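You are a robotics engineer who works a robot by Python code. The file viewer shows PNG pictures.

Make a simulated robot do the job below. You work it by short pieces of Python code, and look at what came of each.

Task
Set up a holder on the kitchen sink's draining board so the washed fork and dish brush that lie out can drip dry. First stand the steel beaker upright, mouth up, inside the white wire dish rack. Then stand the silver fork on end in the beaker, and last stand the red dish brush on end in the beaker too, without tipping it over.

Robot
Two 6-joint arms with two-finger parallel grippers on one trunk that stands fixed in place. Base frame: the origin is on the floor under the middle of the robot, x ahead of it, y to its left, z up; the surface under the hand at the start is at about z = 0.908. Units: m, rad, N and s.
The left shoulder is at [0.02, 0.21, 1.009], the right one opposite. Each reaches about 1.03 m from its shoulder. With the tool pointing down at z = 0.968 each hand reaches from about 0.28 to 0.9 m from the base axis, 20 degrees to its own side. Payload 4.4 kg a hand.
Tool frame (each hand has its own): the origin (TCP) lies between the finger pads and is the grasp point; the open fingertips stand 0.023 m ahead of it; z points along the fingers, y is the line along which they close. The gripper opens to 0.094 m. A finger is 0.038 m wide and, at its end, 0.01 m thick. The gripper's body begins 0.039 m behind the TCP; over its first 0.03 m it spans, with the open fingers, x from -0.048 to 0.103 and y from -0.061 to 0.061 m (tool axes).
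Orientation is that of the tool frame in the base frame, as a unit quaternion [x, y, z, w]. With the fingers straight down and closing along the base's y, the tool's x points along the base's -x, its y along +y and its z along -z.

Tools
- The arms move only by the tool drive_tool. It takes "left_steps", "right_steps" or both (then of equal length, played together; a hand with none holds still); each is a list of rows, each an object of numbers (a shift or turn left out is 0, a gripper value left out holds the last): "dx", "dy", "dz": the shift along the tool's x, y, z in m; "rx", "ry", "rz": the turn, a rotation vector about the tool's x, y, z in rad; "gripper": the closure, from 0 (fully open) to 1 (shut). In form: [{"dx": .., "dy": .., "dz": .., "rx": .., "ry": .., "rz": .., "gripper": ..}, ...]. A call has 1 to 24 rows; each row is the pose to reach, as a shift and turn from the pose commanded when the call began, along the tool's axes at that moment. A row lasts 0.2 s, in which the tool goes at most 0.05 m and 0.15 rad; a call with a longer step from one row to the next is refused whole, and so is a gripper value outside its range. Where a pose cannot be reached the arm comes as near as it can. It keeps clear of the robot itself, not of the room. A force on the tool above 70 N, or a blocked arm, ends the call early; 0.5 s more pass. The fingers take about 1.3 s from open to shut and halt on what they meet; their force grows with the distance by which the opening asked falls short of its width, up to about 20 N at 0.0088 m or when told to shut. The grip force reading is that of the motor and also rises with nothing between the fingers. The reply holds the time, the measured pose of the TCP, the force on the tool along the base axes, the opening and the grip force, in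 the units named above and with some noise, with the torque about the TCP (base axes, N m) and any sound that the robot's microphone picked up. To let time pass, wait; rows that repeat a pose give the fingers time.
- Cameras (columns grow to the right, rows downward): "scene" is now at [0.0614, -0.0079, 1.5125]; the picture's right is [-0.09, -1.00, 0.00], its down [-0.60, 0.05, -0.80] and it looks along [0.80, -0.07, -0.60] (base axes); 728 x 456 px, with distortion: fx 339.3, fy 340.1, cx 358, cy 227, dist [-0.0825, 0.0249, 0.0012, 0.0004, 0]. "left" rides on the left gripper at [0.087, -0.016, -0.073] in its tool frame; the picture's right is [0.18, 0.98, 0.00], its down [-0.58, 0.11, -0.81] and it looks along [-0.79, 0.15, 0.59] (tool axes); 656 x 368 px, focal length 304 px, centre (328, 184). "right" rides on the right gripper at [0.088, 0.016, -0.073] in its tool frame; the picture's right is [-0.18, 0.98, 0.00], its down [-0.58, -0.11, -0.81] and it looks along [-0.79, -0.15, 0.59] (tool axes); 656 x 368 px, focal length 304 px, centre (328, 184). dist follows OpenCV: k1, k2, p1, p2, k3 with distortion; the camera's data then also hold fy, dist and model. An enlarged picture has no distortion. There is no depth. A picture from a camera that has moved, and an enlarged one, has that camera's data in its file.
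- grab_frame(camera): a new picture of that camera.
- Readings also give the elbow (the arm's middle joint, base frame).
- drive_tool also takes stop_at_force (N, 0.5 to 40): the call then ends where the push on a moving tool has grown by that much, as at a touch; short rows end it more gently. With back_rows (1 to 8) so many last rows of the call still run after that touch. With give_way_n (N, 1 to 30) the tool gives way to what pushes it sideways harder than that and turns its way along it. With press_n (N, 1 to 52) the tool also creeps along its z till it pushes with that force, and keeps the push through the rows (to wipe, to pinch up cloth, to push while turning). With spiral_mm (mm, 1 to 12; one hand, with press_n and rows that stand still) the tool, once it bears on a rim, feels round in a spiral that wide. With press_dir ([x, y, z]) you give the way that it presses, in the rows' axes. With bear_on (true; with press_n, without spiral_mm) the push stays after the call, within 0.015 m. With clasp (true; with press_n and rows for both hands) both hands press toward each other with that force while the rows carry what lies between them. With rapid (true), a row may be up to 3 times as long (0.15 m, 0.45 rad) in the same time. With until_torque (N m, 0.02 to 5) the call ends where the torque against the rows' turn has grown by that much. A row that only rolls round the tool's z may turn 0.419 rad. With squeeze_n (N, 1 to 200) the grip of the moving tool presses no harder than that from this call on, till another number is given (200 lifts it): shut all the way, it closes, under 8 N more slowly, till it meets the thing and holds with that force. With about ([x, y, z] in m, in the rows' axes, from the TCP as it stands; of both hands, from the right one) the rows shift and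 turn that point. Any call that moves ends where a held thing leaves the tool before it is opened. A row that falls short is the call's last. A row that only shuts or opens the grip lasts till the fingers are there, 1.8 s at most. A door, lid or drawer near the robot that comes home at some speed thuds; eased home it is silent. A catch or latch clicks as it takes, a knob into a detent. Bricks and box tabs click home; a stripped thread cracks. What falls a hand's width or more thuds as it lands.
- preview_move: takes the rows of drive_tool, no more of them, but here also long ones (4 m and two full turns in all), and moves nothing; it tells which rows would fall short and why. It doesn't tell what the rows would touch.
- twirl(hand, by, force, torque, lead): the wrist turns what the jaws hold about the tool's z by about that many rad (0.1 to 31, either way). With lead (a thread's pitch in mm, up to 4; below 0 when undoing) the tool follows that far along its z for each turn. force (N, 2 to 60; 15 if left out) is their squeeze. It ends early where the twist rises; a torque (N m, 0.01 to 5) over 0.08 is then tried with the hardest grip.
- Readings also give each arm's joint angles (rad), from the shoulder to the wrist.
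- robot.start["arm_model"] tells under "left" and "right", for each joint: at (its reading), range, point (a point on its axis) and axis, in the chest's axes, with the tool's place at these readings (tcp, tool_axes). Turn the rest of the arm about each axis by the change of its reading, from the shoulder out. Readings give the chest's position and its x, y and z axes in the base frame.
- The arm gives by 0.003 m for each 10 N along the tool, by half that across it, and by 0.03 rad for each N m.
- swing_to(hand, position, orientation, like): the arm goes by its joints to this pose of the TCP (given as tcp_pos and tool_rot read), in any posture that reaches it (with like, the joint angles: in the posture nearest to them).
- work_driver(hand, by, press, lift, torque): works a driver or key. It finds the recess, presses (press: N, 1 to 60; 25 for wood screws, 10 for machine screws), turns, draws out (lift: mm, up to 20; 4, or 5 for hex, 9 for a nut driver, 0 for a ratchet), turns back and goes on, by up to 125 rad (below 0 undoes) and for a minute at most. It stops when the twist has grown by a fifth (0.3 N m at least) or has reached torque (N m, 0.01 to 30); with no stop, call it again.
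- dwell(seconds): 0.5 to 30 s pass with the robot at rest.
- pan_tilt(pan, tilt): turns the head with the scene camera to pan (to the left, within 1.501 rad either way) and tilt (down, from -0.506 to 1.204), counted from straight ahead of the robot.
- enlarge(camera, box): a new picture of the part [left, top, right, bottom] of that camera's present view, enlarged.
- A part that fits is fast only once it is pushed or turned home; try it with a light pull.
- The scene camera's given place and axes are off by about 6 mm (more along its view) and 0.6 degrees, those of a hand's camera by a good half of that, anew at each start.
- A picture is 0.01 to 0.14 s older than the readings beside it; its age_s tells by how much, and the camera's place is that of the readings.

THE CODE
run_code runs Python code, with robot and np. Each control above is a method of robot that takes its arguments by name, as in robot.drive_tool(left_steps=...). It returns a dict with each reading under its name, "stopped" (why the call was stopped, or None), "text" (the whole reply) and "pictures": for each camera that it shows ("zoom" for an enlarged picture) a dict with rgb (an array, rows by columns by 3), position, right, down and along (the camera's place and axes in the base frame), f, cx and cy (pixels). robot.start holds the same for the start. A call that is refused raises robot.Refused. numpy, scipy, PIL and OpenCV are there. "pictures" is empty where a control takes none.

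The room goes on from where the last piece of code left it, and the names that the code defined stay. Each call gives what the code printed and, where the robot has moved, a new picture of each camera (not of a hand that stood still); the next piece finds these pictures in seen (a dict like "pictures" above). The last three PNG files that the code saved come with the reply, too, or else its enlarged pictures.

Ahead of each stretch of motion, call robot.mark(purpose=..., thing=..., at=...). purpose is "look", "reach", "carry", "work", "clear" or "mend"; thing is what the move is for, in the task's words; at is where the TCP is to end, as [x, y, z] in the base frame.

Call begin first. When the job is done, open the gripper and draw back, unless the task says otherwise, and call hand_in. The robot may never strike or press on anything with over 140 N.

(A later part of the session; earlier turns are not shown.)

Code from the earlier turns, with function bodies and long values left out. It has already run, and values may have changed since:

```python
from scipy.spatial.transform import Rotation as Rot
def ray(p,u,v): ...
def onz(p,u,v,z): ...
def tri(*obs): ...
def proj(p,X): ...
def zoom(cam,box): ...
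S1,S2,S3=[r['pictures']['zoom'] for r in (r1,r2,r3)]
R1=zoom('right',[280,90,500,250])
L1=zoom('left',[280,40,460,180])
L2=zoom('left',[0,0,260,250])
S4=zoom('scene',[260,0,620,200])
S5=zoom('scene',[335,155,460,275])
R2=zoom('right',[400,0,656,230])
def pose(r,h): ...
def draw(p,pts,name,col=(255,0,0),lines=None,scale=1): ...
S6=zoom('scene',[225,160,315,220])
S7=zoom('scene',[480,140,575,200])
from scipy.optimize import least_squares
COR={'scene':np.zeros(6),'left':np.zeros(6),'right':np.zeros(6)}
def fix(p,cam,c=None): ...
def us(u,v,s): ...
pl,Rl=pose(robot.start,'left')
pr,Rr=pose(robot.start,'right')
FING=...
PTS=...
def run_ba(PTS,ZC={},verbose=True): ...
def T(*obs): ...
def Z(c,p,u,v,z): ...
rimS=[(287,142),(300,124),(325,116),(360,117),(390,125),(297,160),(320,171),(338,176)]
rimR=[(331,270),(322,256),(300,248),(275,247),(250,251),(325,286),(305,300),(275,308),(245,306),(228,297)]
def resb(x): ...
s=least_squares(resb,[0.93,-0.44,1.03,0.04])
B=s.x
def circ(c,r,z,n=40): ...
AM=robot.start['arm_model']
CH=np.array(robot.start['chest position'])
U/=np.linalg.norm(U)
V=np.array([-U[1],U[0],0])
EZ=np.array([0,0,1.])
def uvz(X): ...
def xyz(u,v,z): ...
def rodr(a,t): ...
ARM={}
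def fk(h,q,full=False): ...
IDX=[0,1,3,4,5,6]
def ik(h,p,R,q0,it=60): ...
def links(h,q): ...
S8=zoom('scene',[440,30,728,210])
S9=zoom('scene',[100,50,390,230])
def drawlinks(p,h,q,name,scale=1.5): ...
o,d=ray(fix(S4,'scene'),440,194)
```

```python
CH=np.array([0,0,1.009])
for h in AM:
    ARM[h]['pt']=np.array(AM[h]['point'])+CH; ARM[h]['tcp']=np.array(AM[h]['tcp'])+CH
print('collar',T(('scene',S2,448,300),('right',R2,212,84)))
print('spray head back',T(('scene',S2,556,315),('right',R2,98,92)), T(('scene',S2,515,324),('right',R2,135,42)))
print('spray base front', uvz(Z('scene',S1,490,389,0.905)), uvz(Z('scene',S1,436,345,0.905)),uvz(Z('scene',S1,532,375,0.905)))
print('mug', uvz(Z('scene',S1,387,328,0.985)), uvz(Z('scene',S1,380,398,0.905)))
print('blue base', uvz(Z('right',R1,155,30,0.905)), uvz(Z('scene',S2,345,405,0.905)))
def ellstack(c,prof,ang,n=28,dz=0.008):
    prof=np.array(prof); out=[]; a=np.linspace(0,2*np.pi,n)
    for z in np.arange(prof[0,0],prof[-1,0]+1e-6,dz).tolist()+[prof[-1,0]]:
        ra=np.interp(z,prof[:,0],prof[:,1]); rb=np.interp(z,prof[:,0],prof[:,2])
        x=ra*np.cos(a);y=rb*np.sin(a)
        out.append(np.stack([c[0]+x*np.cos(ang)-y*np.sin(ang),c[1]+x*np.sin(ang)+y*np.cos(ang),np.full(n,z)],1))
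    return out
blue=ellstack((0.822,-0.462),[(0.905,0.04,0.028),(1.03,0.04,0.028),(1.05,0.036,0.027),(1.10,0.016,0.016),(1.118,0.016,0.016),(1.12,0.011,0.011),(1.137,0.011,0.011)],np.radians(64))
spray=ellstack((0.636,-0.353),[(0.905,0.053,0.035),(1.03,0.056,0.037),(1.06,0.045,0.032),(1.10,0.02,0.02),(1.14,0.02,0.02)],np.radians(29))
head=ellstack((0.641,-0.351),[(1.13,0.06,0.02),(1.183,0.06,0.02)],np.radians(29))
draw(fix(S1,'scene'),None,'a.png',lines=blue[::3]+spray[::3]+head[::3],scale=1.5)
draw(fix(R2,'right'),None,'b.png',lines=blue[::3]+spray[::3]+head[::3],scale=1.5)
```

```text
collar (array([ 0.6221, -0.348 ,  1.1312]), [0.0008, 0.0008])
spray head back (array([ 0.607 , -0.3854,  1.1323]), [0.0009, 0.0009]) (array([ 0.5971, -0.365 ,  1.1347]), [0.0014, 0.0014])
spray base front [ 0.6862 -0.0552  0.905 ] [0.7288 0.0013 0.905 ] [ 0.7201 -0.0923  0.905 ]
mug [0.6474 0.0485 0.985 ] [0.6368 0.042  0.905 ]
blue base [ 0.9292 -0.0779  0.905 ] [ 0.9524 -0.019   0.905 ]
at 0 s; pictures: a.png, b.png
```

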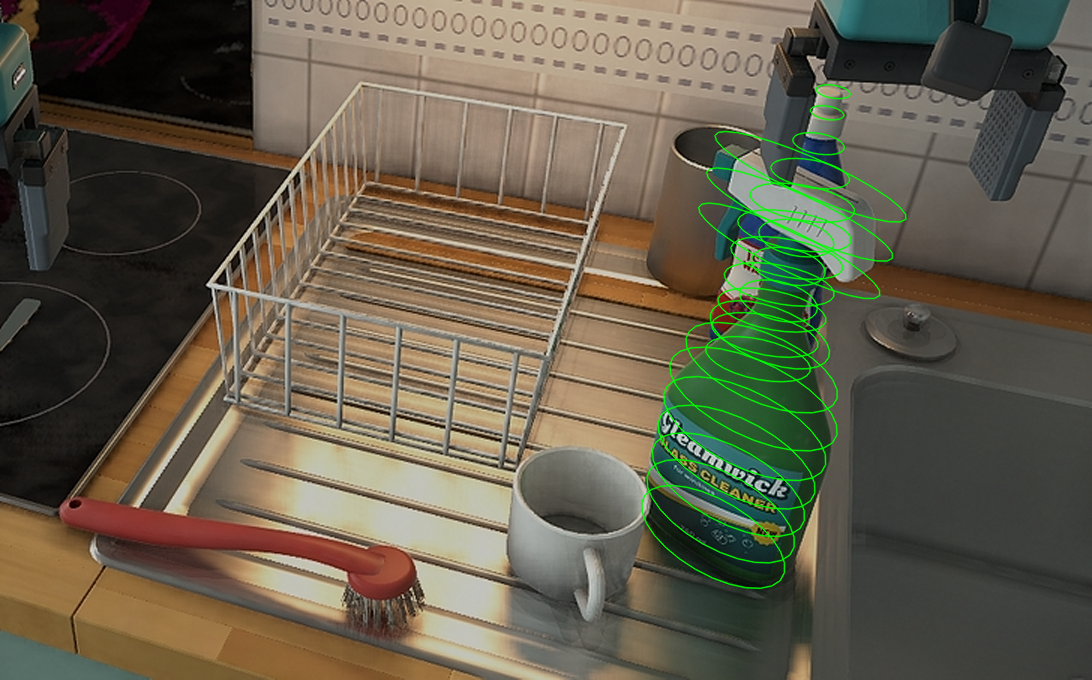

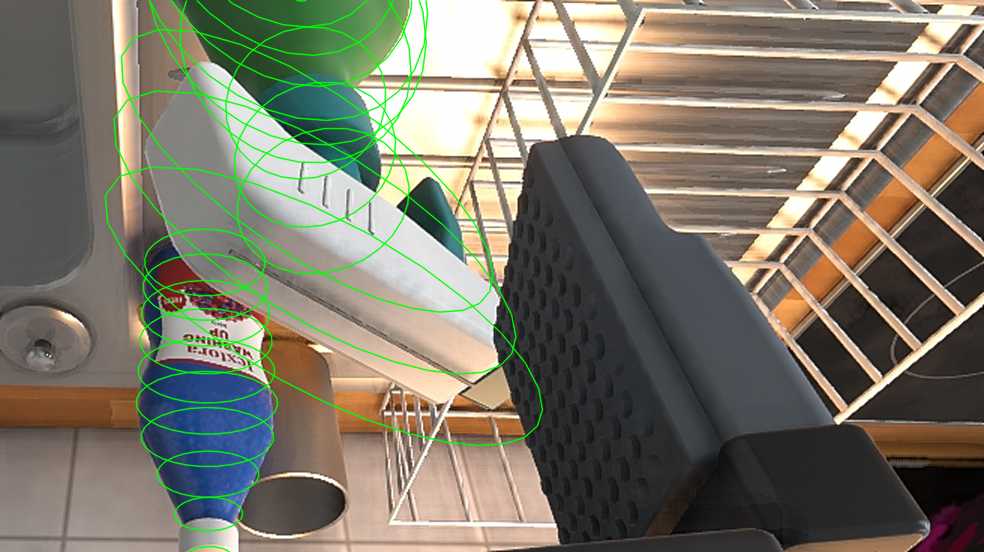

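```python
def seg(a,b,ds=0.008):
    a=np.array(a,float);b=np.array(b,float); n=max(2,int(np.linalg.norm(b-a)/ds)+1); return a+np.outer(np.linspace(0,1,n),b-a)
rack=[]
for z in (1.019,0.99,0.96,0.93):
    k=(1.019-z)/0.1*0.01
    c=[xyz(0.728,0.089+k,z),xyz(1.082,0.089+k,z),xyz(1.082,0.329-k,z),xyz(0.728,0.329-k,z)]
    for i in range(4): rack.append(seg(c[i],c[(i+1)%4]))
head=ellstack((0.643,-0.350),[(1.13,0.056,0.018),(1.181,0.056,0.018)],np.radians(29))
mug=ellstack(xyz(0.645,0.047,0),[(0.905,0.043,0.043),(0.99,0.043,0.043)],0)
OBS=dict(blue=np.vstack(blue),spray=np.vstack(spray+head),rack=np.vstack(rack),mug=np.vstack(mug))
OBS['cup']=np.vstack([seg(xyz(u,-0.5,z),xyz(u,0.45,z),0.015) for u,z in [(0.755,zz) for zz in np.arange(1.365,1.6,0.015)]+[(uu,1.365) for uu in np.arange(0.77,1.12,0.02)]]+[seg(xyz(0.725,-0.3,1.412),xyz(0.725,0.07,1.412))]+[seg(xyz(u,0.45,z),xyz(u,1.0,z),0.015) for u,z in [(0.74,zz) for zz in np.arange(1.37,1.6,0.015)]+[(uu,1.37) for uu in np.arange(0.75,1.12,0.02)]])
OBS['wall']=np.vstack([seg(xyz(1.119,-0.2,z),xyz(1.119,0.5,z),0.015) for z in np.arange(0.91,1.36,0.015)])
def handboxes(h,w):
    s=1 if h=='right' else -1
    return dict(f1=([-0.019,w/2,-0.012],[0.019,w/2+0.011,0.023]),f2=([-0.019,-w/2-0.011,-0.012],[0.019,-w/2,0.023]),
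      f1b=([-0.019,w/2,-0.045],[0.019,w/2+0.016,0.005]),f2b=([-0.019,-w/2-0.016,-0.045],[0.019,-w/2,0.005]),
      rail=([-0.03,-0.062,-0.069],[0.03,0.062,-0.039]),body=([-0.048,-0.058,-0.115],[0.04,0.058,-0.06]),
      cam=([0.04,s*0.016-0.02,-0.115],[0.108,s*0.016+0.02,-0.055]))
def dbox(P,lo,hi):
    lo=np.array(lo);hi=np.array(hi); d=np.maximum(lo-P,P-hi)
    return np.linalg.norm(np.maximum(d,0),axis=1)+np.minimum(d.max(1),0)
def dcap(P,a,b,r):
    ab=b-a; t=np.clip((P-a)@ab/(ab@ab),0,1); return np.linalg.norm(P-a-np.outer(t,ab),axis=1)-r
def clear(h,q,w=0.094,obs=None,skip=()):
    obs=OBS if obs is None else obs
    p,R=fk(h,q); out=[]; L=links(h,q); HB=handboxes(h,w)
    for on,P in obs.items():
        if on in skip: continue
        Pt=(P-p)@R
        near=Pt[np.linalg.norm(Pt,axis=1)<0.3]
        if len(near):
            for n,(lo,hi) in HB.items(): out.append((round(float(dbox(near,lo,hi).min()),4),on,n))
        for n,(a,b,r) in L.items(): out.append((round(float(dcap(P,a,b,r).min()),4),on,n))
    return sorted(out)
def Rtool(az,tilt,roll=0):
    # tilt from straight down toward azimuth az (deg); roll about tool z; roll 0: camera on the under/near side
    R0=np.array([[-1,0,0],[0,1,0],[0,0,-1.]])
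    return Rot.from_euler('z',az,degrees=True).as_matrix()@Rot.from_euler('y',-tilt,degrees=True).as_matrix()@R0@Rot.from_euler('z',roll,degrees=True).as_matrix()
qR0=np.array(robot.start['right_joint angles']); qL0=np.array(robot.start['left_joint angles'])
BC=np.array([0.939,-0.453,1.03])
res=[]
for az in range(-25,-85,-5):
  for tilt in range(40,95,5):
    for roll in (0,180):
        R=Rtool(az,tilt,roll)
        st,ct=np.sin(np.radians(tilt)),np.cos(np.radians(tilt))
        # pad centre on the axis; back off along z so that the rim stays 8 mm off the body
        d=0.015
        back=max(0,0.04*st+d*ct-0.031)
        p=BC-EZ*d-R[:,2]*back
        for seed in ([0,0.9,0,0.4,-1,0.5,0],[0,0.9,0,0.4,1,-0.5,0],[0,0.9,0,0.4,-1,0.5,2.8],[0,0.9,0,0.4,1,-0.5,-2.8],[0,0.9,0,0.4,-1,0.5,-2.8],[0,0.9,0,0.4,1,-0.5,2.8]):
            q,e=ik('right',p,R,seed)
            if e<1e-3:
                c=clear('right',q,skip=('cup',)); 
                if not any(r[1:4]==(az,tilt,roll) and np.abs(r[4]-q).max()<0.05 for r in res): res.append((c[0][0],az,tilt,roll,q,c[:3]))
res.sort(key=lambda r:-r[0])
for r in res[:25]: print(r)
```

```text
(0.0013, -55, 50, 180, array([ 0.0549,  1.3216,  0.    ,  0.3019, -1.1369,  1.0426, -1.9669]), [(0.0013, 'blue', 'rail'), (0.0045, 'rack', 'body'), (0.005, 'blue', 'f1b')])
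(-0.0057, -60, 60, 180, array([ 0.0666,  1.2183,  0.    ,  0.6291, -1.4875,  1.0125, -1.5523]), [(-0.0057, 'rack', 'wrist'), (-0.0053, 'rack', 'body'), (-0.0031, 'rack', 'rail')])
(-0.0065, -55, 55, 180, array([ 0.0699,  1.1763,  0.    ,  0.6713, -1.3798,  0.9388, -1.6605]), [(-0.0065, 'spray', 'fore'), (-0.0042, 'spray', 'elb'), (-0.0001, 'rack', 'body')])
(-0.0113, -65, 65, 180, array([ 0.0612,  1.3188,  0.    ,  0.457 , -1.5442,  1.1011, -1.5455]), [(-0.0113, 'rack', 'body'), (-0.0068, 'rack', 'fore'), (-0.0066, 'rack', 'rail')])
(-0.0154, -55, 55, 0, array([ 0.0699,  1.1763,  0.    ,  0.6713, -1.3798,  0.9388,  1.4811]), [(-0.0154, 'rack', 'cam'), (-0.0065, 'spray', 'fore'), (-0.0042, 'spray', 'elb')])
(-0.0162, -55, 50, 0, array([ 0.0583,  1.2584,  0.    ,  0.4452, -1.1809,  1.0074,  1.2589]), [(-0.0162, 'rack', 'cam'), (0.0013, 'blue', 'rail'), (0.0015, 'spray', 'elb')])
(-0.0165, -50, 50, 0, array([ 0.0713,  1.1643,  0.    ,  0.6457, -1.2284,  0.8945,  1.3064]), [(-0.0165, 'spray', 'fore'), (-0.0107, 'rack', 'cam'), (-0.0058, 'spray', 'elb')])
(-0.0165, -50, 50, 180, array([ 0.0713,  1.1643,  0.    ,  0.6457, -1.2284,  0.8945, -1.8352]), [(-0.0165, 'spray', 'fore'), (-0.0058, 'spray', 'elb'), (-0.0025, 'blue', 'rail')])
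(-0.0171, -55, 60, 0, array([ 0.0818,  1.1423,  0.    ,  0.787 , -1.5527,  0.9184,  1.6467]), [(-0.0171, 'rack', 'wrist'), (-0.0164, 'rack', 'cam'), (-0.008, 'spray', 'fore')])
(-0.0171, -55, 60, 180, array([ 0.0818,  1.1423,  0.    ,  0.787 , -1.5527,  0.9184, -1.4949]), [(-0.0171, 'rack', 'wrist'), (-0.008, 'spray', 'fore'), (-0.0069, 'rack', 'body')])
(-0.0186, -65, 65, 0, array([ 0.0612,  1.3189,  0.    ,  0.4569, -1.5441,  1.1011,  1.596 ]), [(-0.0186, 'rack', 'cam'), (-0.0068, 'rack', 'fore'), (-0.0066, 'rack', 'rail')])
(-0.0192, -30, 50, 0, array([ 0.2131,  1.0819,  0.    ,  0.4892,  2.4068, -0.6901, -2.6208]), [(-0.0192, 'blue', 'body'), (-0.0164, 'blue', 'wrist'), (-0.0141, 'spray', 'elb')])
(-0.0195, -50, 60, 0, array([ 0.0978,  1.0906,  0.    ,  0.8896, -1.6104,  0.8288,  1.6755]), [(-0.0195, 'spray', 'fore'), (-0.018, 'rack', 'wrist'), (-0.0084, 'spray', 'elb')])
(-0.0195, -50, 60, 180, array([ 0.0978,  1.0906,  0.    ,  0.8896, -1.6104,  0.8288, -1.4661]), [(-0.0195, 'spray', 'fore'), (-0.018, 'rack', 'wrist'), (-0.0084, 'spray', 'elb')])
(-0.0197, -60, 60, 0, array([ 0.0666,  1.2183,  0.    ,  0.6291, -1.4875,  1.0125,  1.5892]), [(-0.0197, 'rack', 'cam'), (-0.0057, 'rack', 'wrist'), (-0.0031, 'rack', 'rail')])
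(-0.0201, -45, 45, 0, array([ 0.0705,  1.194 ,  0.    ,  0.5238, -1.0281,  0.9082,  1.0579]), [(-0.0201, 'spray', 'fore'), (-0.0069, 'spray', 'elb'), (-0.0042, 'blue', 'body')])
(-0.0201, -45, 45, 180, array([ 0.0705,  1.194 ,  0.    ,  0.5238, -1.0281,  0.9082, -2.0837]), [(-0.0201, 'spray', 'fore'), (-0.0069, 'spray', 'elb'), (-0.0057, 'blue', 'body')])
(-0.0201, -50, 55, 0, array([ 0.084 ,  1.115 ,  0.    ,  0.797 , -1.4265,  0.8435,  1.5054]), [(-0.0201, 'spray', 'fore'), (-0.0075, 'rack', 'cam'), (-0.0065, 'spray', 'elb')])
(-0.0201, -50, 55, 180, array([ 0.084 ,  1.115 ,  0.    ,  0.797 , -1.4265,  0.8435, -1.6362]), [(-0.0201, 'spray', 'fore'), (-0.0065, 'spray', 'elb'), (-0.0038, 'blue', 'rail')])
(-0.0203, -65, 70, 0, array([ 0.0735,  1.2722,  0.    ,  0.5999, -1.6939,  1.1027,  1.7488]), [(-0.0203, 'rack', 'fore'), (-0.0186, 'rack', 'cam'), (-0.0133, 'rack', 'body')])
(-0.0203, -65, 70, 180, array([ 0.0735,  1.2722,  0.    ,  0.5999, -1.6939,  1.1027, -1.3928]), [(-0.0203, 'rack', 'fore'), (-0.0191, 'rack', 'body'), (-0.0097, 'rack', 'rail')])
(-0.0207, -30, 45, 0, array([ 0.2194,  1.1539,  0.    ,  0.3171,  2.5321, -0.8434, -2.7576]), [(-0.0207, 'spray', 'elb'), (-0.0174, 'blue', 'wrist'), (-0.0163, 'blue', 'body')])
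(-0.0207, -30, 45, 180, array([ 0.2194,  1.1539,  0.    ,  0.3171,  2.5321, -0.8434,  0.384 ]), [(-0.0207, 'spray', 'elb'), (-0.0192, 'blue', 'body'), (-0.0174, 'blue', 'wrist')])
(-0.0209, -60, 65, 0, array([ 0.0779,  1.191 ,  0.    ,  0.7295, -1.6395,  1.009 ,  1.7301]), [(-0.0209, 'rack', 'wrist'), (-0.0197, 'rack', 'cam'), (-0.0134, 'rack', 'fore')])
(-0.0209, -60, 65, 180, array([ 0.0779,  1.191 ,  0.    ,  0.7295, -1.6395,  1.009 , -1.4114]), [(-0.0209, 'rack', 'wrist'), (-0.0134, 'rack', 'fore'), (-0.0125, 'rack', 'body')])
at 0 s; pictures: none, as the robot has not moved
```

```python
def overlap(p,R,axis_xy,ztop):
    # length of the vertical contact line (under the rim) that lies on the pad
    zs=np.arange(ztop,ztop-0.08,-0.001); P=np.stack([np.full_like(zs,axis_xy[0]),np.full_like(zs,axis_xy[1]),zs],1)
    Pt=(P-p)@R; ok=(np.abs(Pt[:,0])<0.018)&(Pt[:,2]<0.022)&(Pt[:,2]>-0.022)
    return ok.sum()*0.001
def nearobs(h):
    return {k:v for k,v in OBS.items() if k in('blue','spray','rack','wall')}
NO=nearobs('right')
res=[]
seeds={0:[0.06,1.2,0,0.5,-1.2,1,1.3],180:[0.06,1.2,0,0.5,-1.2,1,-1.8]}
for az in range(-20,-70,-5):
  for tilt in range(35,75,5):
    for roll in (180,0):
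        R=Rtool(az,tilt,roll); n=np.array([-np.sin(np.radians(az)),np.cos(np.radians(az)),0]); f=np.array([n[1],-n[0],0])
        for mode in ('out','pinch'):
          for dz in (-0.005,0.003):
            p=BC+EZ*dz-f*0.005+(n*0.039 if mode=='pinch' else 0)
            q,e=ik('right',p,R,seeds[roll])
            if e<1e-3:
                c=clear('right',q,w=0.094 if mode=='out' else 0.035,obs=NO)
                res.append((c[0][0],mode,az,tilt,roll,dz,overlap(p,R,(p+f*0.005)[:2],1.03),q.round(2),c[:3]))
res.sort(key=lambda r:-r[0])
for m in('out','pinch'):
    for r in [r for r in res if r[1]==m][:14]: print(r)
```

```text
(0.001, 'out', -60, 60, 180, 0.003, np.float64(0.021), array([ 0.06,  1.25,  0.  ,  0.52, -1.44,  1.02, -1.64]), [(0.001, 'spray', 'elb'), (0.003, 'rack', 'body'), (0.0051, 'rack', 'wrist')])
(-0.0023, 'out', -60, 60, 180, -0.005, np.float64(0.029), array([ 0.07,  1.25,  0.  ,  0.55, -1.46,  1.02, -1.61]), [(-0.0023, 'rack', 'body'), (-0.0021, 'rack', 'wrist'), (-0.0008, 'spray', 'elb')])
(-0.0057, 'out', -55, 55, 180, -0.005, np.float64(0.031), array([ 0.07,  1.2 ,  0.  ,  0.62, -1.35,  0.95, -1.7 ]), [(-0.0057, 'spray', 'fore'), (-0.0044, 'spray', 'elb'), (0.0012, 'rack', 'body')])
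(-0.0068, 'out', -55, 55, 180, 0.003, np.float64(0.023), array([ 0.06,  1.2 ,  0.  ,  0.59, -1.34,  0.96, -1.73]), [(-0.0068, 'spray', 'fore'), (-0.003, 'spray', 'elb'), (0.0035, 'blue', 'rail')])
(-0.0108, 'out', -55, 60, 180, 0.003, np.float64(0.021), array([ 0.08,  1.15,  0.  ,  0.73, -1.52,  0.92, -1.55]), [(-0.0108, 'spray', 'fore'), (-0.0064, 'spray', 'elb'), (-0.0049, 'rack', 'wrist')])
(-0.0118, 'out', -65, 70, 180, 0.003, np.float64(0.018000000000000002), array([ 0.07,  1.31,  0.  ,  0.47, -1.65,  1.1 , -1.49]), [(-0.0118, 'rack', 'fore'), (-0.0082, 'rack', 'body'), (-0.0062, 'rack', 'wrist')])
(-0.0125, 'out', -55, 60, 0, 0.003, np.float64(0.021), array([ 0.08,  1.15,  0.  ,  0.73, -1.52,  0.92,  1.59]), [(-0.0125, 'rack', 'cam'), (-0.0108, 'spray', 'fore'), (-0.0064, 'spray', 'elb')])
(-0.0128, 'out', -55, 60, 180, -0.005, np.float64(0.029), array([ 0.08,  1.16,  0.  ,  0.74, -1.53,  0.92, -1.53]), [(-0.0128, 'rack', 'wrist'), (-0.0084, 'spray', 'fore'), (-0.0075, 'spray', 'elb')])
(-0.0131, 'out', -55, 60, 0, -0.005, np.float64(0.029), array([ 0.08,  1.16,  0.  ,  0.74, -1.53,  0.92,  1.61]), [(-0.0131, 'rack', 'cam'), (-0.0128, 'rack', 'wrist'), (-0.0084, 'spray', 'fore')])
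(-0.0133, 'out', -45, 45, 180, 0.003, np.float64(0.024), array([ 0.06,  1.25,  0.  ,  0.36, -0.97,  0.97, -2.19]), [(-0.0133, 'spray', 'fore'), (-0.0043, 'blue', 'body'), (-0.0021, 'spray', 'elb')])
(-0.0133, 'out', -45, 45, 0, 0.003, np.float64(0.024), array([ 0.06,  1.25,  0.  ,  0.36, -0.97,  0.97,  0.95]), [(-0.0133, 'spray', 'fore'), (-0.0021, 'spray', 'elb'), (-0.0016, 'blue', 'rail')])
(-0.0134, 'out', -60, 65, 180, 0.003, np.float64(0.02), array([ 0.07,  1.21,  0.  ,  0.66, -1.6 ,  1.01, -1.48]), [(-0.0134, 'rack', 'wrist'), (-0.0046, 'spray', 'elb'), (-0.003, 'rack', 'fore')])
(-0.0149, 'out', -55, 55, 0, -0.005, np.float64(0.031), array([ 0.07,  1.2 ,  0.  ,  0.62, -1.35,  0.95,  1.44]), [(-0.0149, 'rack', 'cam'), (-0.0057, 'spray', 'fore'), (-0.0044, 'spray', 'elb')])
(-0.0152, 'out', -50, 50, 180, 0.003, np.float64(0.025), array([ 0.06,  1.18,  0.  ,  0.57, -1.19,  0.92, -1.9 ]), [(-0.0152, 'spray', 'fore'), (-0.0042, 'spray', 'elb'), (-0.0002, 'blue', 'rail')])
(0.002, 'pinch', -45, 55, 180, -0.005, np.float64(0.031), array([ 0.04,  1.31,  0.  ,  0.36, -1.2 ,  0.87, -2.  ]), [(0.002, 'rack', 'body'), (0.0031, 'rack', 'f2b'), (0.0047, 'rack', 'rail')])
(-0.0006, 'pinch', -45, 60, 180, 0.003, np.float64(0.021), array([ 0.06,  1.19,  0.  ,  0.65, -1.47,  0.79, -1.7 ]), [(-0.0006, 'spray', 'elb'), (0.0018, 'spray', 'fore'), (0.0025, 'rack', 'body')])
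(-0.0015, 'pinch', -50, 65, 180, 0.003, np.float64(0.02), array([ 0.06,  1.26,  0.  ,  0.55, -1.56,  0.86, -1.62]), [(-0.0015, 'rack', 'body'), (-0.0015, 'rack', 'wrist'), (0.0024, 'spray', 'elb')])
(-0.0047, 'pinch', -45, 60, 180, -0.005, np.float64(0.029), array([ 0.07,  1.2 ,  0.  ,  0.67, -1.49,  0.78, -1.67]), [(-0.0047, 'rack', 'wrist'), (-0.0022, 'rack', 'body'), (-0.0019, 'spray', 'elb')])
(-0.0069, 'pinch', -30, 45, 180, 0.003, np.float64(0.024), array([ 0.05,  1.21,  0.  ,  0.45, -0.84,  0.82, -2.42]), [(-0.0069, 'spray', 'fore'), (0.0034, 'spray', 'elb'), (0.008, 'rack', 'f2b')])
(-0.0069, 'pinch', -30, 45, 0, 0.003, np.float64(0.024), array([ 0.05,  1.21,  0.  ,  0.45, -0.84,  0.82,  0.73]), [(-0.0069, 'spray', 'fore'), (-0.0026, 'rack', 'cam'), (0.0034, 'spray', 'elb')])
(-0.0073, 'pinch', -40, 55, 180, -0.005, np.float64(0.031), array([ 0.06,  1.16,  0.  ,  0.69, -1.33,  0.73, -1.84]), [(-0.0073, 'spray', 'fore'), (-0.0019, 'spray', 'elb'), (0.0014, 'rack', 'body')])
(-0.0076, 'pinch', -40, 55, 180, 0.003, np.float64(0.023), array([ 0.06,  1.16,  0.  ,  0.67, -1.31,  0.74, -1.87]), [(-0.0076, 'spray', 'fore'), (-0.0003, 'spray', 'elb'), (0.0063, 'rack', 'f2b')])
(-0.0087, 'pinch', -50, 65, 180, -0.005, np.float64(0.028), array([ 0.07,  1.26,  0.  ,  0.57, -1.58,  0.86, -1.59]), [(-0.0087, 'rack', 'body'), (-0.0065, 'rack', 'wrist'), (-0.0041, 'rack', 'fore')])
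(-0.0091, 'pinch', -35, 50, 180, 0.003, np.float64(0.025), array([ 0.05,  1.16,  0.  ,  0.62, -1.1 ,  0.74, -2.11]), [(-0.0091, 'spray', 'fore'), (0.0022, 'spray', 'elb'), (0.0068, 'rack', 'f2b')])
(-0.0095, 'pinch', -30, 45, 180, -0.005, np.float64(0.032), array([ 0.05,  1.19,  0.  ,  0.51, -0.87,  0.79, -2.38]), [(-0.0095, 'spray', 'fore'), (0.0014, 'spray', 'elb'), (0.0074, 'rack', 'f2b')])
(-0.0095, 'pinch', -30, 45, 0, -0.005, np.float64(0.032), array([ 0.05,  1.19,  0.  ,  0.51, -0.87,  0.79,  0.77]), [(-0.0095, 'spray', 'fore'), (-0.0031, 'rack', 'cam'), (0.0014, 'spray', 'elb')])
(-0.0109, 'pinch', -35, 50, 180, -0.005, np.float64(0.033), array([ 0.06,  1.16,  0.  ,  0.64, -1.12,  0.72, -2.08]), [(-0.0109, 'spray', 'fore'), (0.0001, 'spray', 'elb'), (0.0053, 'rack', 'f2b')])
(-0.0124, 'pinch', -50, 65, 0, -0.005, np.float64(0.028), array([ 0.07,  1.26,  0.  ,  0.57, -1.58,  0.86,  1.55]), [(-0.0124, 'rack', 'cam'), (-0.0065, 'rack', 'wrist'), (-0.0041, 'rack', 'fore')])
at 0 s; pictures: none, as the robot has not moved
```

```python
def handboxes(h,w):
    s=1 if h=='right' else -1
    return dict(f1=([-0.019,w/2,-0.012],[0.019,w/2+0.011,0.023]),f2=([-0.019,-w/2-0.011,-0.012],[0.019,-w/2,0.023]),
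      f1b=([-0.019,w/2,-0.045],[0.019,w/2+0.015,0.005]),f2b=([-0.019,-w/2-0.015,-0.045],[0.019,-w/2,0.005]),
      rail=([-0.027,-0.061,-0.069],[0.027,0.061,-0.039]),body=([-0.048,-0.055,-0.11],[0.03,0.055,-0.06]),
      cam=([0.07,s*0.016-0.016,-0.095],[0.105,s*0.016+0.016,-0.055]),brk=([0.02,s*0.016-0.012,-0.125],[0.09,s*0.016+0.012,-0.075]))
allr=[]
for az in range(-10,-70,-5):
  for tilt in range(35,85,5):
    for roll in (180,0):
        R=Rtool(az,tilt,roll); n=np.array([-np.sin(np.radians(az)),np.cos(np.radians(az)),0]); f=np.array([n[1],-n[0],0])
        for mode in ('out','pinch'):
            dz=0.0
            p=BC+EZ*dz-f*0.006+(n*0.039 if mode=='pinch' else 0)
            q,e=ik('right',p,R,seeds[roll])
            if e<1e-3:
                c=clear('right',q,w=0.094 if mode=='out' else 0.035,obs=NO)
                allr.append((mode,az,tilt,roll,float(overlap(p,R,(p+f*0.006)[:2],1.03)),q.round(2),c))
for gone in (('spray',),('blue',),('spray','blue')):
    print(gone)
    for m in('out','pinch'):
        rr=[(r[:6],[c for c in r[6] if c[1] not in gone][:3]) for r in allr if r[0]==m]
        rr.sort(key=lambda r:-r[1][0][0])
        for r in rr[:5]: print('  ',r)
```

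```text
('spray',)
   (('out', -55, 55, 180, 0.027, array([ 0.07,  1.19,  0.  ,  0.62, -1.35,  0.95, -1.71])), [(0.0045, 'blue', 'rail'), (0.0061, 'rack', 'body'), (0.0069, 'blue', 'f1b')])
   (('out', -60, 60, 180, 0.025, array([ 0.06,  1.24,  0.  ,  0.55, -1.45,  1.02, -1.61])), [(0.0015, 'rack', 'body'), (0.0022, 'rack', 'wrist'), (0.0073, 'rack', 'rail')])
   (('out', -50, 50, 180, 0.028, array([ 0.07,  1.17,  0.  ,  0.6 , -1.2 ,  0.91, -1.88])), [(-0.0001, 'blue', 'rail'), (0.004, 'blue', 'body'), (0.0069, 'blue', 'f1b')])
   (('out', -50, 55, 180, 0.027, array([ 0.08,  1.12,  0.  ,  0.76, -1.4 ,  0.85, -1.68])), [(-0.0001, 'blue', 'rail'), (0.0028, 'blue', 'body'), (0.0053, 'blue', 'f1b')])
   (('out', -45, 45, 0, 0.026000000000000002, array([ 0.06,  1.2 ,  0.  ,  0.48, -1.01,  0.93,  1.02])), [(-0.0013, 'blue', 'rail'), (0.0023, 'blue', 'body'), (0.0049, 'rack', 'cam')])
   (('pinch', -20, 40, 0, 0.024, array([ 0.05,  1.22,  0.  ,  0.34, -0.59,  0.9 ,  0.38])), [(0.0113, 'rack', 'f1b'), (0.0125, 'rack', 'f1'), (0.0132, 'blue', 'body')])
   (('pinch', -25, 45, 0, 0.026000000000000002, array([ 0.06,  1.12,  0.  ,  0.63, -0.85,  0.7 ,  0.72])), [(0.0101, 'rack', 'f1b'), (0.0122, 'rack', 'cam'), (0.0134, 'rack', 'f1')])
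   (('pinch', -25, 50, 0, 0.028, array([ 0.08,  1.06,  0.  ,  0.83, -1.1 ,  0.56,  0.97])), [(0.01, 'rack', 'f1b'), (0.0117, 'blue', 'body'), (0.0124, 'rack', 'cam')])
   (('pinch', -20, 45, 0, 0.026000000000000002, array([ 0.06,  1.08,  0.  ,  0.7 , -0.79,  0.64,  0.62])), [(0.0089, 'blue', 'body'), (0.0112, 'rack', 'f1b'), (0.0125, 'rack', 'f1')])
   (('pinch', -25, 55, 0, 0.027, array([ 0.1 ,  1.02,  0.  ,  0.96, -1.41,  0.47,  1.27])), [(0.0086, 'blue', 'body'), (0.0099, 'rack', 'f1b'), (0.0105, 'blue', 'rail')])
('blue',)
   (('out', -10, 65, 180, 0.023, array([ 0.31,  0.94,  0.  ,  1.01, -2.8 ,  0.03, -0.7 ])), [(0.0214, 'rack', 'f2'), (0.0233, 'rack', 'f2b'), (0.0337, 'spray', 'fore')])
   (('out', -10, 65, 0, 0.023, array([ 0.31,  0.94,  0.  ,  1.01, -2.8 ,  0.03,  2.44])), [(0.0214, 'rack', 'f1'), (0.0233, 'rack', 'f1b'), (0.0337, 'spray', 'fore')])
   (('out', -15, 70, 180, 0.022, array([ 0.29,  0.94,  0.  ,  1.06, -2.8 ,  0.2 , -0.67])), [(0.0213, 'rack', 'f2b'), (0.0218, 'rack', 'f2'), (0.0237, 'spray', 'fore')])
   (('out', -15, 70, 0, 0.022, array([ 0.29,  0.94,  0.  ,  1.06, -2.8 ,  0.2 ,  2.48])), [(0.0213, 'rack', 'f1b'), (0.0218, 'rack', 'f1'), (0.0237, 'spray', 'fore')])
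   (('out', -20, 75, 180, 0.021, array([ 0.28,  0.95,  0.  ,  1.1 , -2.77,  0.37, -0.66])), [(0.012, 'spray', 'fore'), (0.02, 'rack', 'f2b'), (0.022, 'rack', 'f2')])
   (('pinch', -40, 50, 180, 0.028, array([ 0.04,  1.31,  0.  ,  0.3 , -1.01,  0.89, -2.21])), [(0.0063, 'rack', 'f2b'), (0.0101, 'rack', 'f2'), (0.0126, 'rack', 'body')])
   (('pinch', -45, 55, 180, 0.027, array([ 0.04,  1.31,  0.  ,  0.36, -1.2 ,  0.88, -2.  ])), [(0.0056, 'rack', 'f2b'), (0.0066, 'rack', 'body'), (0.0095, 'rack', 'f2')])
   (('pinch', -45, 60, 180, 0.025, array([ 0.06,  1.19,  0.  ,  0.67, -1.48,  0.79, -1.68])), [(-0.0011, 'spray', 'elb'), (-0.0004, 'rack', 'wrist'), (0.0012, 'rack', 'body')])
   (('pinch', -10, 65, 180, 0.023, array([ 0.25,  0.95,  0.  ,  1.08, -2.57,  0.12, -0.91])), [(-0.0029, 'spray', 'fore'), (0.0039, 'rack', 'rail'), (0.0126, 'rack', 'body')])
   (('pinch', -10, 65, 0, 0.023, array([ 0.25,  0.95,  0.  ,  1.08, -2.57,  0.12,  2.23])), [(-0.0029, 'spray', 'fore'), (0.0039, 'rack', 'rail'), (0.0128, 'rack', 'f1')])
('spray', 'blue')
   (('out', -15, 60, 180, 0.025, array([ 0.22,  0.94,  0.  ,  1.11, -1.88,  0.2 , -1.54])), [(0.0216, 'rack', 'f2'), (0.0216, 'rack', 'f2b'), (0.0325, 'rack', 'rail')])
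   (('out', -15, 60, 0, 0.025, array([ 0.22,  0.94,  0.  ,  1.11, -1.88,  0.2 ,  1.6 ])), [(0.0216, 'rack', 'f1'), (0.0216, 'rack', 'f1b'), (0.0325, 'rack', 'rail')])
   (('out', -15, 55, 180, 0.027, array([ 0.17,  0.95,  0.  ,  1.04, -1.27,  0.28, -2.12])), [(0.0215, 'rack', 'f2'), (0.0217, 'rack', 'f2b'), (0.0337, 'rack', 'rail')])
   (('out', -15, 55, 0, 0.027, array([ 0.17,  0.95,  0.  ,  1.04, -1.27,  0.28,  1.02])), [(0.0215, 'rack', 'f1'), (0.0217, 'rack', 'f1b'), (0.0337, 'rack', 'rail')])
   (('out', -10, 65, 180, 0.023, array([ 0.31,  0.94,  0.  ,  1.01, -2.8 ,  0.03, -0.7 ])), [(0.0214, 'rack', 'f2'), (0.0233, 'rack', 'f2b'), (0.0375, 'rack', 'rail')])
   (('pinch', -15, 50, 180, 0.028, array([ 0.09,  1.01,  0.  ,  0.9 , -0.94,  0.43, -2.42])), [(0.0123, 'rack', 'f2'), (0.013, 'rack', 'f2b'), (0.0139, 'rack', 'body')])
   (('pinch', -15, 50, 0, 0.028, array([ 0.09,  1.01,  0.  ,  0.9 , -0.94,  0.43,  0.72])), [(0.0123, 'rack', 'f1'), (0.013, 'rack', 'f1b'), (0.0156, 'rack', 'rail')])
   (('pinch', -10, 50, 180, 0.028, array([ 0.09,  0.99,  0.  ,  0.9 , -0.78,  0.4 , -2.63])), [(0.012, 'rack', 'f2'), (0.0146, 'rack', 'f2b'), (0.0155, 'rack', 'rail')])
   (('pinch', -10, 50, 0, 0.028, array([ 0.09,  0.99,  0.  ,  0.9 , -0.78,  0.4 ,  0.51])), [(0.012, 'rack', 'f1'), (0.0146, 'rack', 'f1b'), (0.0155, 'rack', 'rail')])
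   (('pinch', -15, 45, 180, 0.026000000000000002, array([ 0.07,  1.06,  0.  ,  0.73, -0.7 ,  0.6 , -2.66])), [(0.012, 'rack', 'f2'), (0.0131, 'rack', 'f2b'), (0.0198, 'rack', 'rail')])
at 0 s; pictures: none, as the robot has not moved
```

```python
import time; t0=time.time()
allr2=[]
for az in range(-10,-65,-5):
  for tilt in range(35,75,5):
        R=Rtool(az,tilt,0); n=np.array([-np.sin(np.radians(az)),np.cos(np.radians(az)),0]); f=np.array([n[1],-n[0],0])
        for mode in ('out','pinch'):
            p=BC-f*0.006+(n*0.039 if mode=='pinch' else 0)
            got=[]
            for j4,j5 in((-1.2,0.9),(0,0.8),(1.9,-0.9),(2.6,-0.7),(-2.6,-0.7),(1.2,0.5),(-1.8,-0.5)):
                j6=(-j4+np.pi)%(2*np.pi)-np.pi
                q,e=ik('right',p,R,[0.15,1.05,0,0.7,j4,j5,np.clip(j6,-2.9,2.9)],it=40)
                if e<1e-3 and not any(np.abs(g-q).max()<0.1 for g in got):
                    got.append(q)
                    for roll in(0,180):
                        q2=q.copy()
                        if roll: q2[6]+= -np.pi if q[6]>0 else np.pi
                        c=clear('right',q2,w=0.094 if mode=='out' else 0.03,obs=NO)
                        allr2.append((mode,az,tilt,roll,q2.round(2),c))
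print(time.time()-t0)
for m in('out','pinch'):
    rr=[r for r in allr2 if r[0]==m]; rr.sort(key=lambda r:-r[5][0][0])
    for r in rr[:8]: print('  ',r[:5],r[5][:4])
print('no blue')
rr=[(r[:5],[c for c in r[5] if c[1]!='blue'][:4]) for r in allr2 if r[0]=='out']; rr.sort(key=lambda r:-r[1][0][0])
for r in rr[:12]: print('  ',r)
```

```text
53.660762786865234
   ('out', -60, 60, 180, array([ 0.06,  1.24,  0.  ,  0.55, -1.45,  1.02, -1.61])) [(0.0002, 'spray', 'elb'), (0.0015, 'rack', 'body'), (0.0022, 'rack', 'wrist'), (0.0073, 'rack', 'rail')]
   ('out', -55, 55, 180, array([ 0.07,  1.19,  0.  ,  0.62, -1.35,  0.95, -1.71])) [(-0.0071, 'spray', 'fore'), (-0.0034, 'spray', 'elb'), (0.0045, 'blue', 'rail'), (0.0061, 'rack', 'body')]
   ('out', -55, 55, 0, array([ 0.07,  1.19,  0.  ,  0.62, -1.35,  0.95,  1.43])) [(-0.0076, 'rack', 'brk'), (-0.0071, 'spray', 'fore'), (-0.0043, 'rack', 'cam'), (-0.0034, 'spray', 'elb')]
   ('out', -55, 60, 180, array([ 0.08,  1.15,  0.  ,  0.74, -1.52,  0.92, -1.54])) [(-0.0102, 'spray', 'fore'), (-0.0078, 'rack', 'wrist'), (-0.0064, 'spray', 'elb'), (-0.0004, 'rack', 'body')]
   ('out', -55, 60, 0, array([ 0.08,  1.15,  0.  ,  0.74, -1.52,  0.92,  1.6 ])) [(-0.0115, 'rack', 'brk'), (-0.0102, 'spray', 'fore'), (-0.0078, 'rack', 'wrist'), (-0.0064, 'spray', 'elb')]
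   ('out', -60, 60, 0, array([ 0.06,  1.24,  0.  ,  0.55, -1.45,  1.02,  1.53])) [(-0.0118, 'rack', 'cam'), (-0.0102, 'rack', 'brk'), (0.0002, 'spray', 'elb'), (0.0022, 'rack', 'wrist')]
   ('out', -30, 55, 0, array([ 0.2 ,  1.05,  0.  ,  0.56,  2.29, -0.6 , -2.5 ])) [(-0.0141, 'spray', 'fore'), (-0.0136, 'blue', 'body'), (-0.0103, 'spray', 'elb'), (-0.0086, 'blue', 'wrist')]
   ('out', -30, 50, 0, array([ 0.21,  1.08,  0.  ,  0.46,  2.42, -0.71, -2.64])) [(-0.0143, 'spray', 'elb'), (-0.0133, 'spray', 'fore'), (-0.0104, 'blue', 'body'), (-0.0098, 'blue', 'wrist')]
   ('pinch', -40, 50, 180, array([ 0.04,  1.31,  0.  ,  0.3 , -1.01,  0.89, -2.21])) [(0.0086, 'rack', 'f2b'), (0.0125, 'rack', 'f2'), (0.0126, 'rack', 'body'), (0.0141, 'spray', 'elb')]
   ('pinch', -45, 55, 180, array([ 0.04,  1.29,  0.  ,  0.4 , -1.21,  0.87, -1.97])) [(0.0066, 'rack', 'body'), (0.008, 'rack', 'f2b'), (0.0117, 'spray', 'elb'), (0.0118, 'rack', 'rail')]
   ('pinch', -40, 50, 180, array([ 0.04,  1.25,  0.  ,  0.44, -1.07,  0.85, -2.13])) [(0.0057, 'spray', 'fore'), (0.0082, 'spray', 'elb'), (0.0086, 'rack', 'f2b'), (0.0125, 'rack', 'f2')]
   ('pinch', -45, 60, 180, array([ 0.06,  1.19,  0.  ,  0.67, -1.48,  0.79, -1.68])) [(-0.0011, 'spray', 'elb'), (-0.0004, 'rack', 'wrist'), (0.0012, 'rack', 'body'), (0.0015, 'spray', 'fore')]
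   ('pinch', -50, 65, 180, array([ 0.06,  1.25,  0.  ,  0.58, -1.58,  0.86, -1.59])) [(-0.0046, 'rack', 'body'), (-0.0039, 'rack', 'wrist'), (0.0004, 'rack', 'fore'), (0.0018, 'spray', 'elb')]
   ('pinch', -50, 65, 0, array([ 0.06,  1.25,  0.  ,  0.58, -1.58,  0.86,  1.55])) [(-0.0064, 'rack', 'cam'), (-0.0039, 'rack', 'wrist'), (-0.0018, 'rack', 'brk'), (0.0004, 'rack', 'fore')]
   ('pinch', -40, 55, 180, array([ 0.06,  1.16,  0.  ,  0.69, -1.33,  0.74, -1.85])) [(-0.0081, 'spray', 'fore'), (-0.0007, 'spray', 'elb'), (0.0061, 'rack', 'body'), (0.0082, 'rack', 'f2b')]
   ('pinch', -45, 55, 0, array([ 0.04,  1.29,  0.  ,  0.4 , -1.21,  0.87,  1.17])) [(-0.0084, 'rack', 'cam'), (-0.0043, 'rack', 'brk'), (0.008, 'rack', 'f1b'), (0.0117, 'spray', 'elb')]
no blue
   (('out', -15, 60, 0, array([ 0.27,  0.98,  0.  ,  0.75,  2.61, -0.28, -2.94])), [(0.0216, 'rack', 'f1'), (0.0216, 'rack', 'f1b'), (0.0257, 'spray', 'elb'), (0.0262, 'spray', 'fore')])
   (('out', -15, 60, 180, array([ 0.27,  0.98,  0.  ,  0.75,  2.61, -0.28,  0.2 ])), [(0.0216, 'rack', 'f2'), (0.0216, 'rack', 'f2b'), (0.0257, 'spray', 'elb'), (0.0262, 'spray', 'fore')])
   (('out', -10, 65, 0, array([ 0.31,  0.94,  0.  ,  1.01, -2.8 ,  0.03,  2.44])), [(0.0214, 'rack', 'f1'), (0.0233, 'rack', 'f1b'), (0.0337, 'spray', 'fore'), (0.0375, 'rack', 'rail')])
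   (('out', -10, 65, 180, array([ 0.31,  0.94,  0.  ,  1.01, -2.8 ,  0.03, -0.7 ])), [(0.0214, 'rack', 'f2'), (0.0233, 'rack', 'f2b'), (0.0337, 'spray', 'fore'), (0.0375, 'rack', 'rail')])
   (('out', -15, 65, 0, array([ 0.27,  0.97,  0.  ,  0.79,  2.44, -0.18, -2.77])), [(0.0214, 'rack', 'f1b'), (0.0217, 'rack', 'f1'), (0.0246, 'spray', 'fore'), (0.0263, 'spray', 'elb')])
   (('out', -15, 65, 180, array([ 0.27,  0.97,  0.  ,  0.79,  2.44, -0.18,  0.37])), [(0.0214, 'rack', 'f2b'), (0.0217, 'rack', 'f2'), (0.0246, 'spray', 'fore'), (0.0263, 'spray', 'elb')])
   (('out', -15, 70, 0, array([ 0.29,  0.94,  0.  ,  1.06, -2.8 ,  0.2 ,  2.48])), [(0.0213, 'rack', 'f1b'), (0.0218, 'rack', 'f1'), (0.0237, 'spray', 'fore'), (0.0315, 'rack', 'rail')])
   (('out', -15, 70, 180, array([ 0.29,  0.94,  0.  ,  1.06, -2.8 ,  0.2 , -0.67])), [(0.0213, 'rack', 'f2b'), (0.0218, 'rack', 'f2'), (0.0237, 'spray', 'fore'), (0.0315, 'rack', 'rail')])
   (('out', -15, 70, 0, array([ 0.25,  0.97,  0.  ,  0.79,  2.07, -0.12, -2.4 ])), [(0.0143, 'spray', 'fore'), (0.0205, 'spray', 'elb'), (0.0213, 'rack', 'f1b'), (0.0218, 'rack', 'f1')])
   (('out', -15, 70, 180, array([ 0.25,  0.97,  0.  ,  0.79,  2.07, -0.12,  0.75])), [(0.0143, 'spray', 'fore'), (0.0205, 'spray', 'elb'), (0.0213, 'rack', 'f2b'), (0.0218, 'rack', 'f2')])
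   (('out', -20, 55, 0, array([ 0.25,  1.01,  0.  ,  0.65,  2.53, -0.46, -2.82])), [(0.0113, 'spray', 'elb'), (0.0122, 'spray', 'fore'), (0.0206, 'rack', 'f1b'), (0.022, 'rack', 'f1')])
   (('out', -20, 55, 180, array([ 0.25,  1.01,  0.  ,  0.65,  2.53, -0.46,  0.32])), [(0.0113, 'spray', 'elb'), (0.0122, 'spray', 'fore'), (0.0206, 'rack', 'f2b'), (0.022, 'rack', 'f2')])
at 0 s; pictures: none, as the robot has not moved
```

```python
S10=zoom('scene',[452,165,502,222]); R3=zoom('right',[335,130,415,232])
draw(fix(S10,'scene'),None,'a.png',lines=[circ(BC,0.04,1.03),circ(BC,0.04,0.912)],scale=2)
draw(fix(R3,'right'),None,'b.png',lines=[circ(BC,0.04,1.03),circ(BC,0.04,0.912)],scale=2)
def reach_margin(h,p,R,q0,d=None):
    d=p-ARM[h]['pt'][1]; d/=np.linalg.norm(d)
    q=np.array(q0,float); m=-0.02
    while m<0.05:
        q2,e=ik(h,p+d*m,R,q,it=30)
        if e>2e-4: break
        q=q2; m+=0.002
    return m-0.002
for az in (-30,-35,-40,-45):
  for tilt in (45,50,55,60):
    R=Rtool(az,tilt,180); n=np.array([-np.sin(np.radians(az)),np.cos(np.radians(az)),0]); f=np.array([n[1],-n[0],0])
    p=BC+EZ*0.004-f*0.002+n*0.035
    q,e=ik('right',p,R,seeds[180])
    print(az,tilt,round(e,4),round(reach_margin('right',p,R,seeds[180]),3),q.round(2),clear('right',q,w=0.03,obs=NO)[:4])
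```

```text
-30 45 0.0008 -0.002 [ 0.05  1.23  0.    0.4  -0.82  0.84 -2.45] [(-0.0088, 'spray', 'fore'), (0.0018, 'spray', 'elb'), (0.0116, 'blue', 'body'), (0.0156, 'rack', 'f2b')]
-30 50 0.0 0.012 [ 0.07  1.11  0.    0.71 -1.08  0.65 -2.16] [(-0.0219, 'spray', 'fore'), (-0.0027, 'spray', 'elb'), (0.0105, 'blue', 'body'), (0.0155, 'rack', 'f2b')]
-30 55 0.0 0.022 [ 0.09  1.06  0.    0.86 -1.36  0.55 -1.88] [(-0.0337, 'spray', 'fore'), (-0.0072, 'spray', 'elb'), (0.0089, 'blue', 'body'), (0.0101, 'rack', 'body')]
-30 60 0.0 0.034 [ 0.12  1.04  0.    0.96 -1.65  0.51 -1.61] [(-0.0344, 'spray', 'fore'), (-0.0114, 'spray', 'elb'), (0.0035, 'rack', 'body'), (0.005, 'rack', 'wrist')]
-35 45 0.0161 -0.008 [ 0.04  1.26  0.    0.35 -0.86  0.89 -2.38] [(-0.0011, 'spray', 'fore'), (0.0068, 'spray', 'elb'), (0.0146, 'rack', 'f2b'), (0.0157, 'blue', 'body')]
-35 50 0.0 0.004 [ 0.06  1.17  0.    0.59 -1.08  0.74 -2.13] [(-0.0118, 'spray', 'fore'), (0.0, 'spray', 'elb'), (0.0147, 'rack', 'f2b'), (0.0169, 'rack', 'body')]
-35 55 0.0 0.016 [ 0.08  1.1   0.    0.78 -1.34  0.64 -1.87] [(-0.0235, 'spray', 'fore'), (-0.0047, 'spray', 'elb'), (0.0103, 'rack', 'body'), (0.0134, 'rack', 'wrist')]
-35 60 0.0 0.026 [ 0.1   1.07  0.    0.89 -1.6   0.6  -1.62] [(-0.0288, 'spray', 'fore'), (-0.0096, 'spray', 'elb'), (-0.0037, 'rack', 'wrist'), (0.0036, 'rack', 'body')]
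-40 45 0.0167 -0.016 [ 0.04  1.15  0.    0.61 -0.99  0.84 -2.14] [(-0.0057, 'spray', 'fore'), (0.0065, 'spray', 'elb'), (0.014, 'rack', 'f2b'), (0.0141, 'blue', 'rail')]
-40 50 0.0064 -0.004 [ 0.04  1.27  0.    0.37 -1.03  0.87 -2.18] [(0.0051, 'spray', 'fore'), (0.0083, 'spray', 'elb'), (0.0142, 'rack', 'f2b'), (0.0161, 'rack', 'body')]
-40 55 0.0 0.008 [ 0.06  1.17  0.    0.66 -1.3   0.74 -1.88] [(-0.0107, 'spray', 'fore'), (-0.0023, 'spray', 'elb'), (0.0108, 'rack', 'body'), (0.0142, 'rack', 'f2b')]
-40 60 0.0 0.016 [ 0.08  1.12  0.    0.79 -1.54  0.69 -1.65] [(-0.0173, 'spray', 'fore'), (-0.0061, 'spray', 'elb'), (-0.0055, 'rack', 'wrist'), (0.0046, 'rack', 'body')]
-45 45 0.0273 -0.022 [ 0.04  1.2   0.    0.5  -0.99  0.92 -2.11] [(0.0024, 'spray', 'fore'), (0.0082, 'spray', 'elb'), (0.0142, 'rack', 'f2b'), (0.0166, 'blue', 'rail')]
-45 50 0.0153 -0.012 [ 0.04  1.21  0.    0.52 -1.12  0.87 -2.01] [(0.0021, 'spray', 'fore'), (0.0062, 'spray', 'elb'), (0.0135, 'rack', 'f2b'), (0.0139, 'rack', 'body')]
-45 55 0.0018 -0.002 [ 0.05  1.23  0.    0.53 -1.27  0.83 -1.89] [(0.0031, 'spray', 'fore'), (0.0034, 'spray', 'elb'), (0.0093, 'rack', 'body'), (0.014, 'rack', 'f2b')]
-45 60 0.0 0.006 [ 0.07  1.19  0.    0.65 -1.46  0.79 -1.7 ] [(-0.0028, 'spray', 'elb'), (-0.0015, 'spray', 'fore'), (0.0013, 'rack', 'wrist'), (0.0041, 'rack', 'body')]
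at 0 s; pictures: a.png, b.png
```

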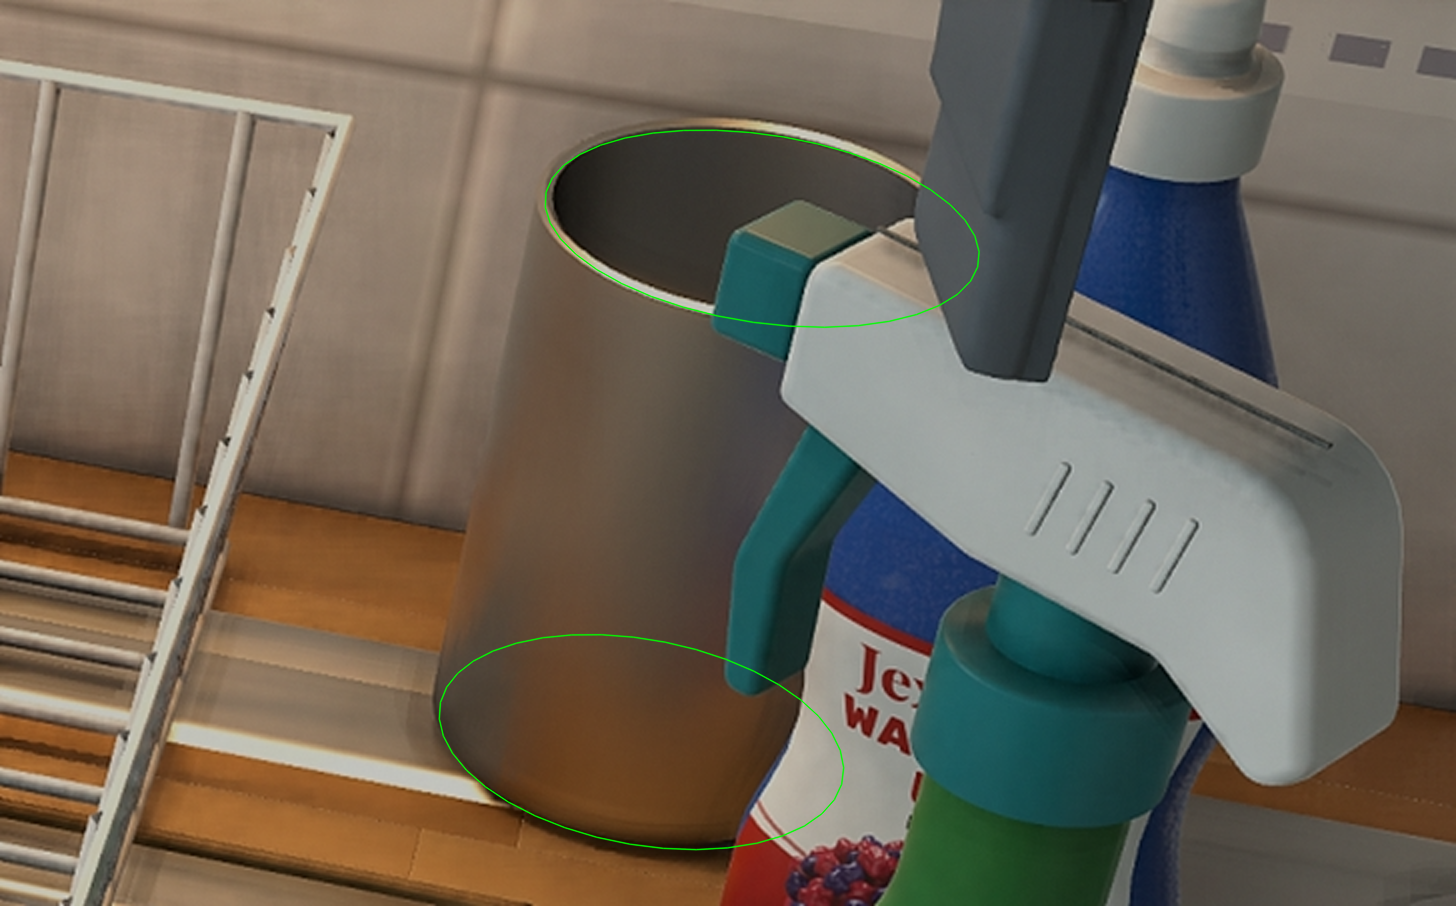

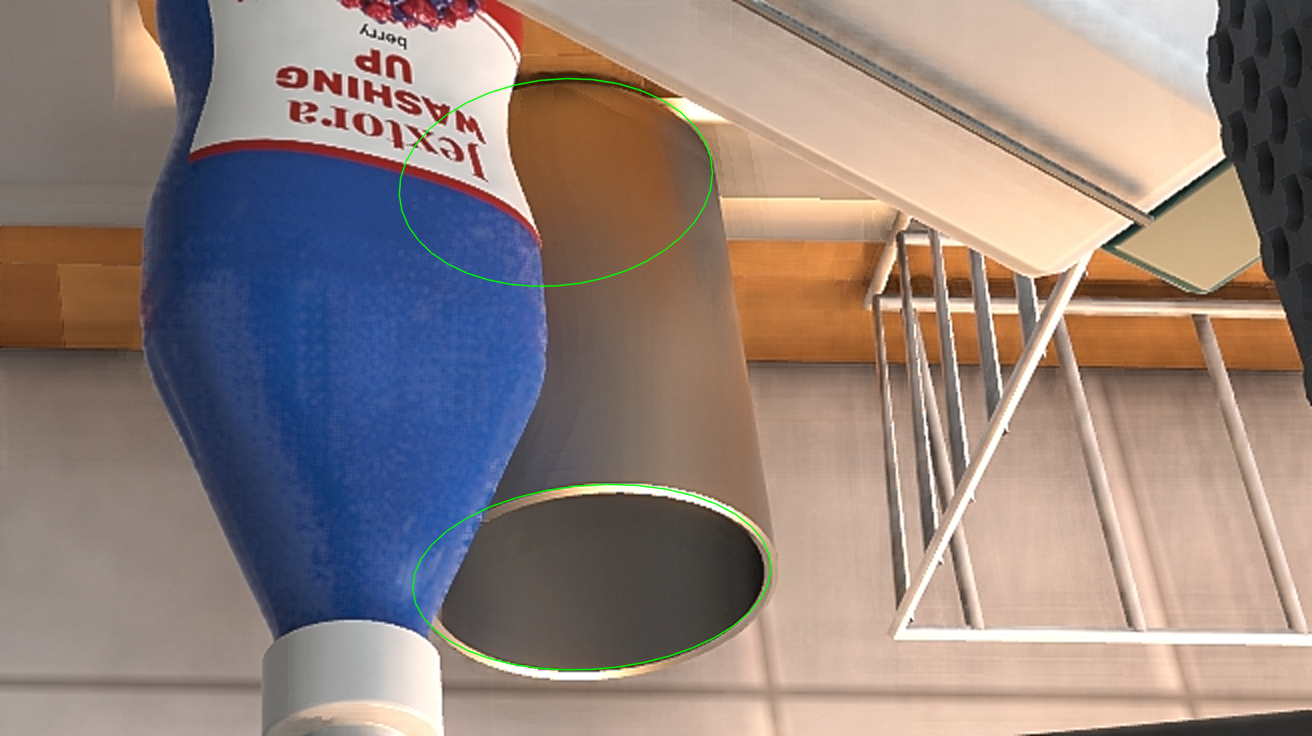

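```python
a=T(('scene',S10,*us(1332,447,2)),('right',R1,218,35)); b=T(('scene',S10,*us(878,230,2)),('right',R3,*us(1150,222,2)))
print(a,b,np.degrees(np.arctan2(*(b[0]-a[0])[1::-1])))
S11=zoom('scene',[495,215,705,400]); R4=zoom('right',[290,0,470,180]); R5=zoom('right',[0,0,320,180])
```

```text
(array([ 0.6118, -0.3676,  1.176 ]), [0.0002, 0.0002]) (array([ 0.6666, -0.3308,  1.1792]), [0.0, 0.0]) 33.82337589005218
at 0 s; pictures: 019_zoom.png, 020_zoom.png, 021_zoom.png
```

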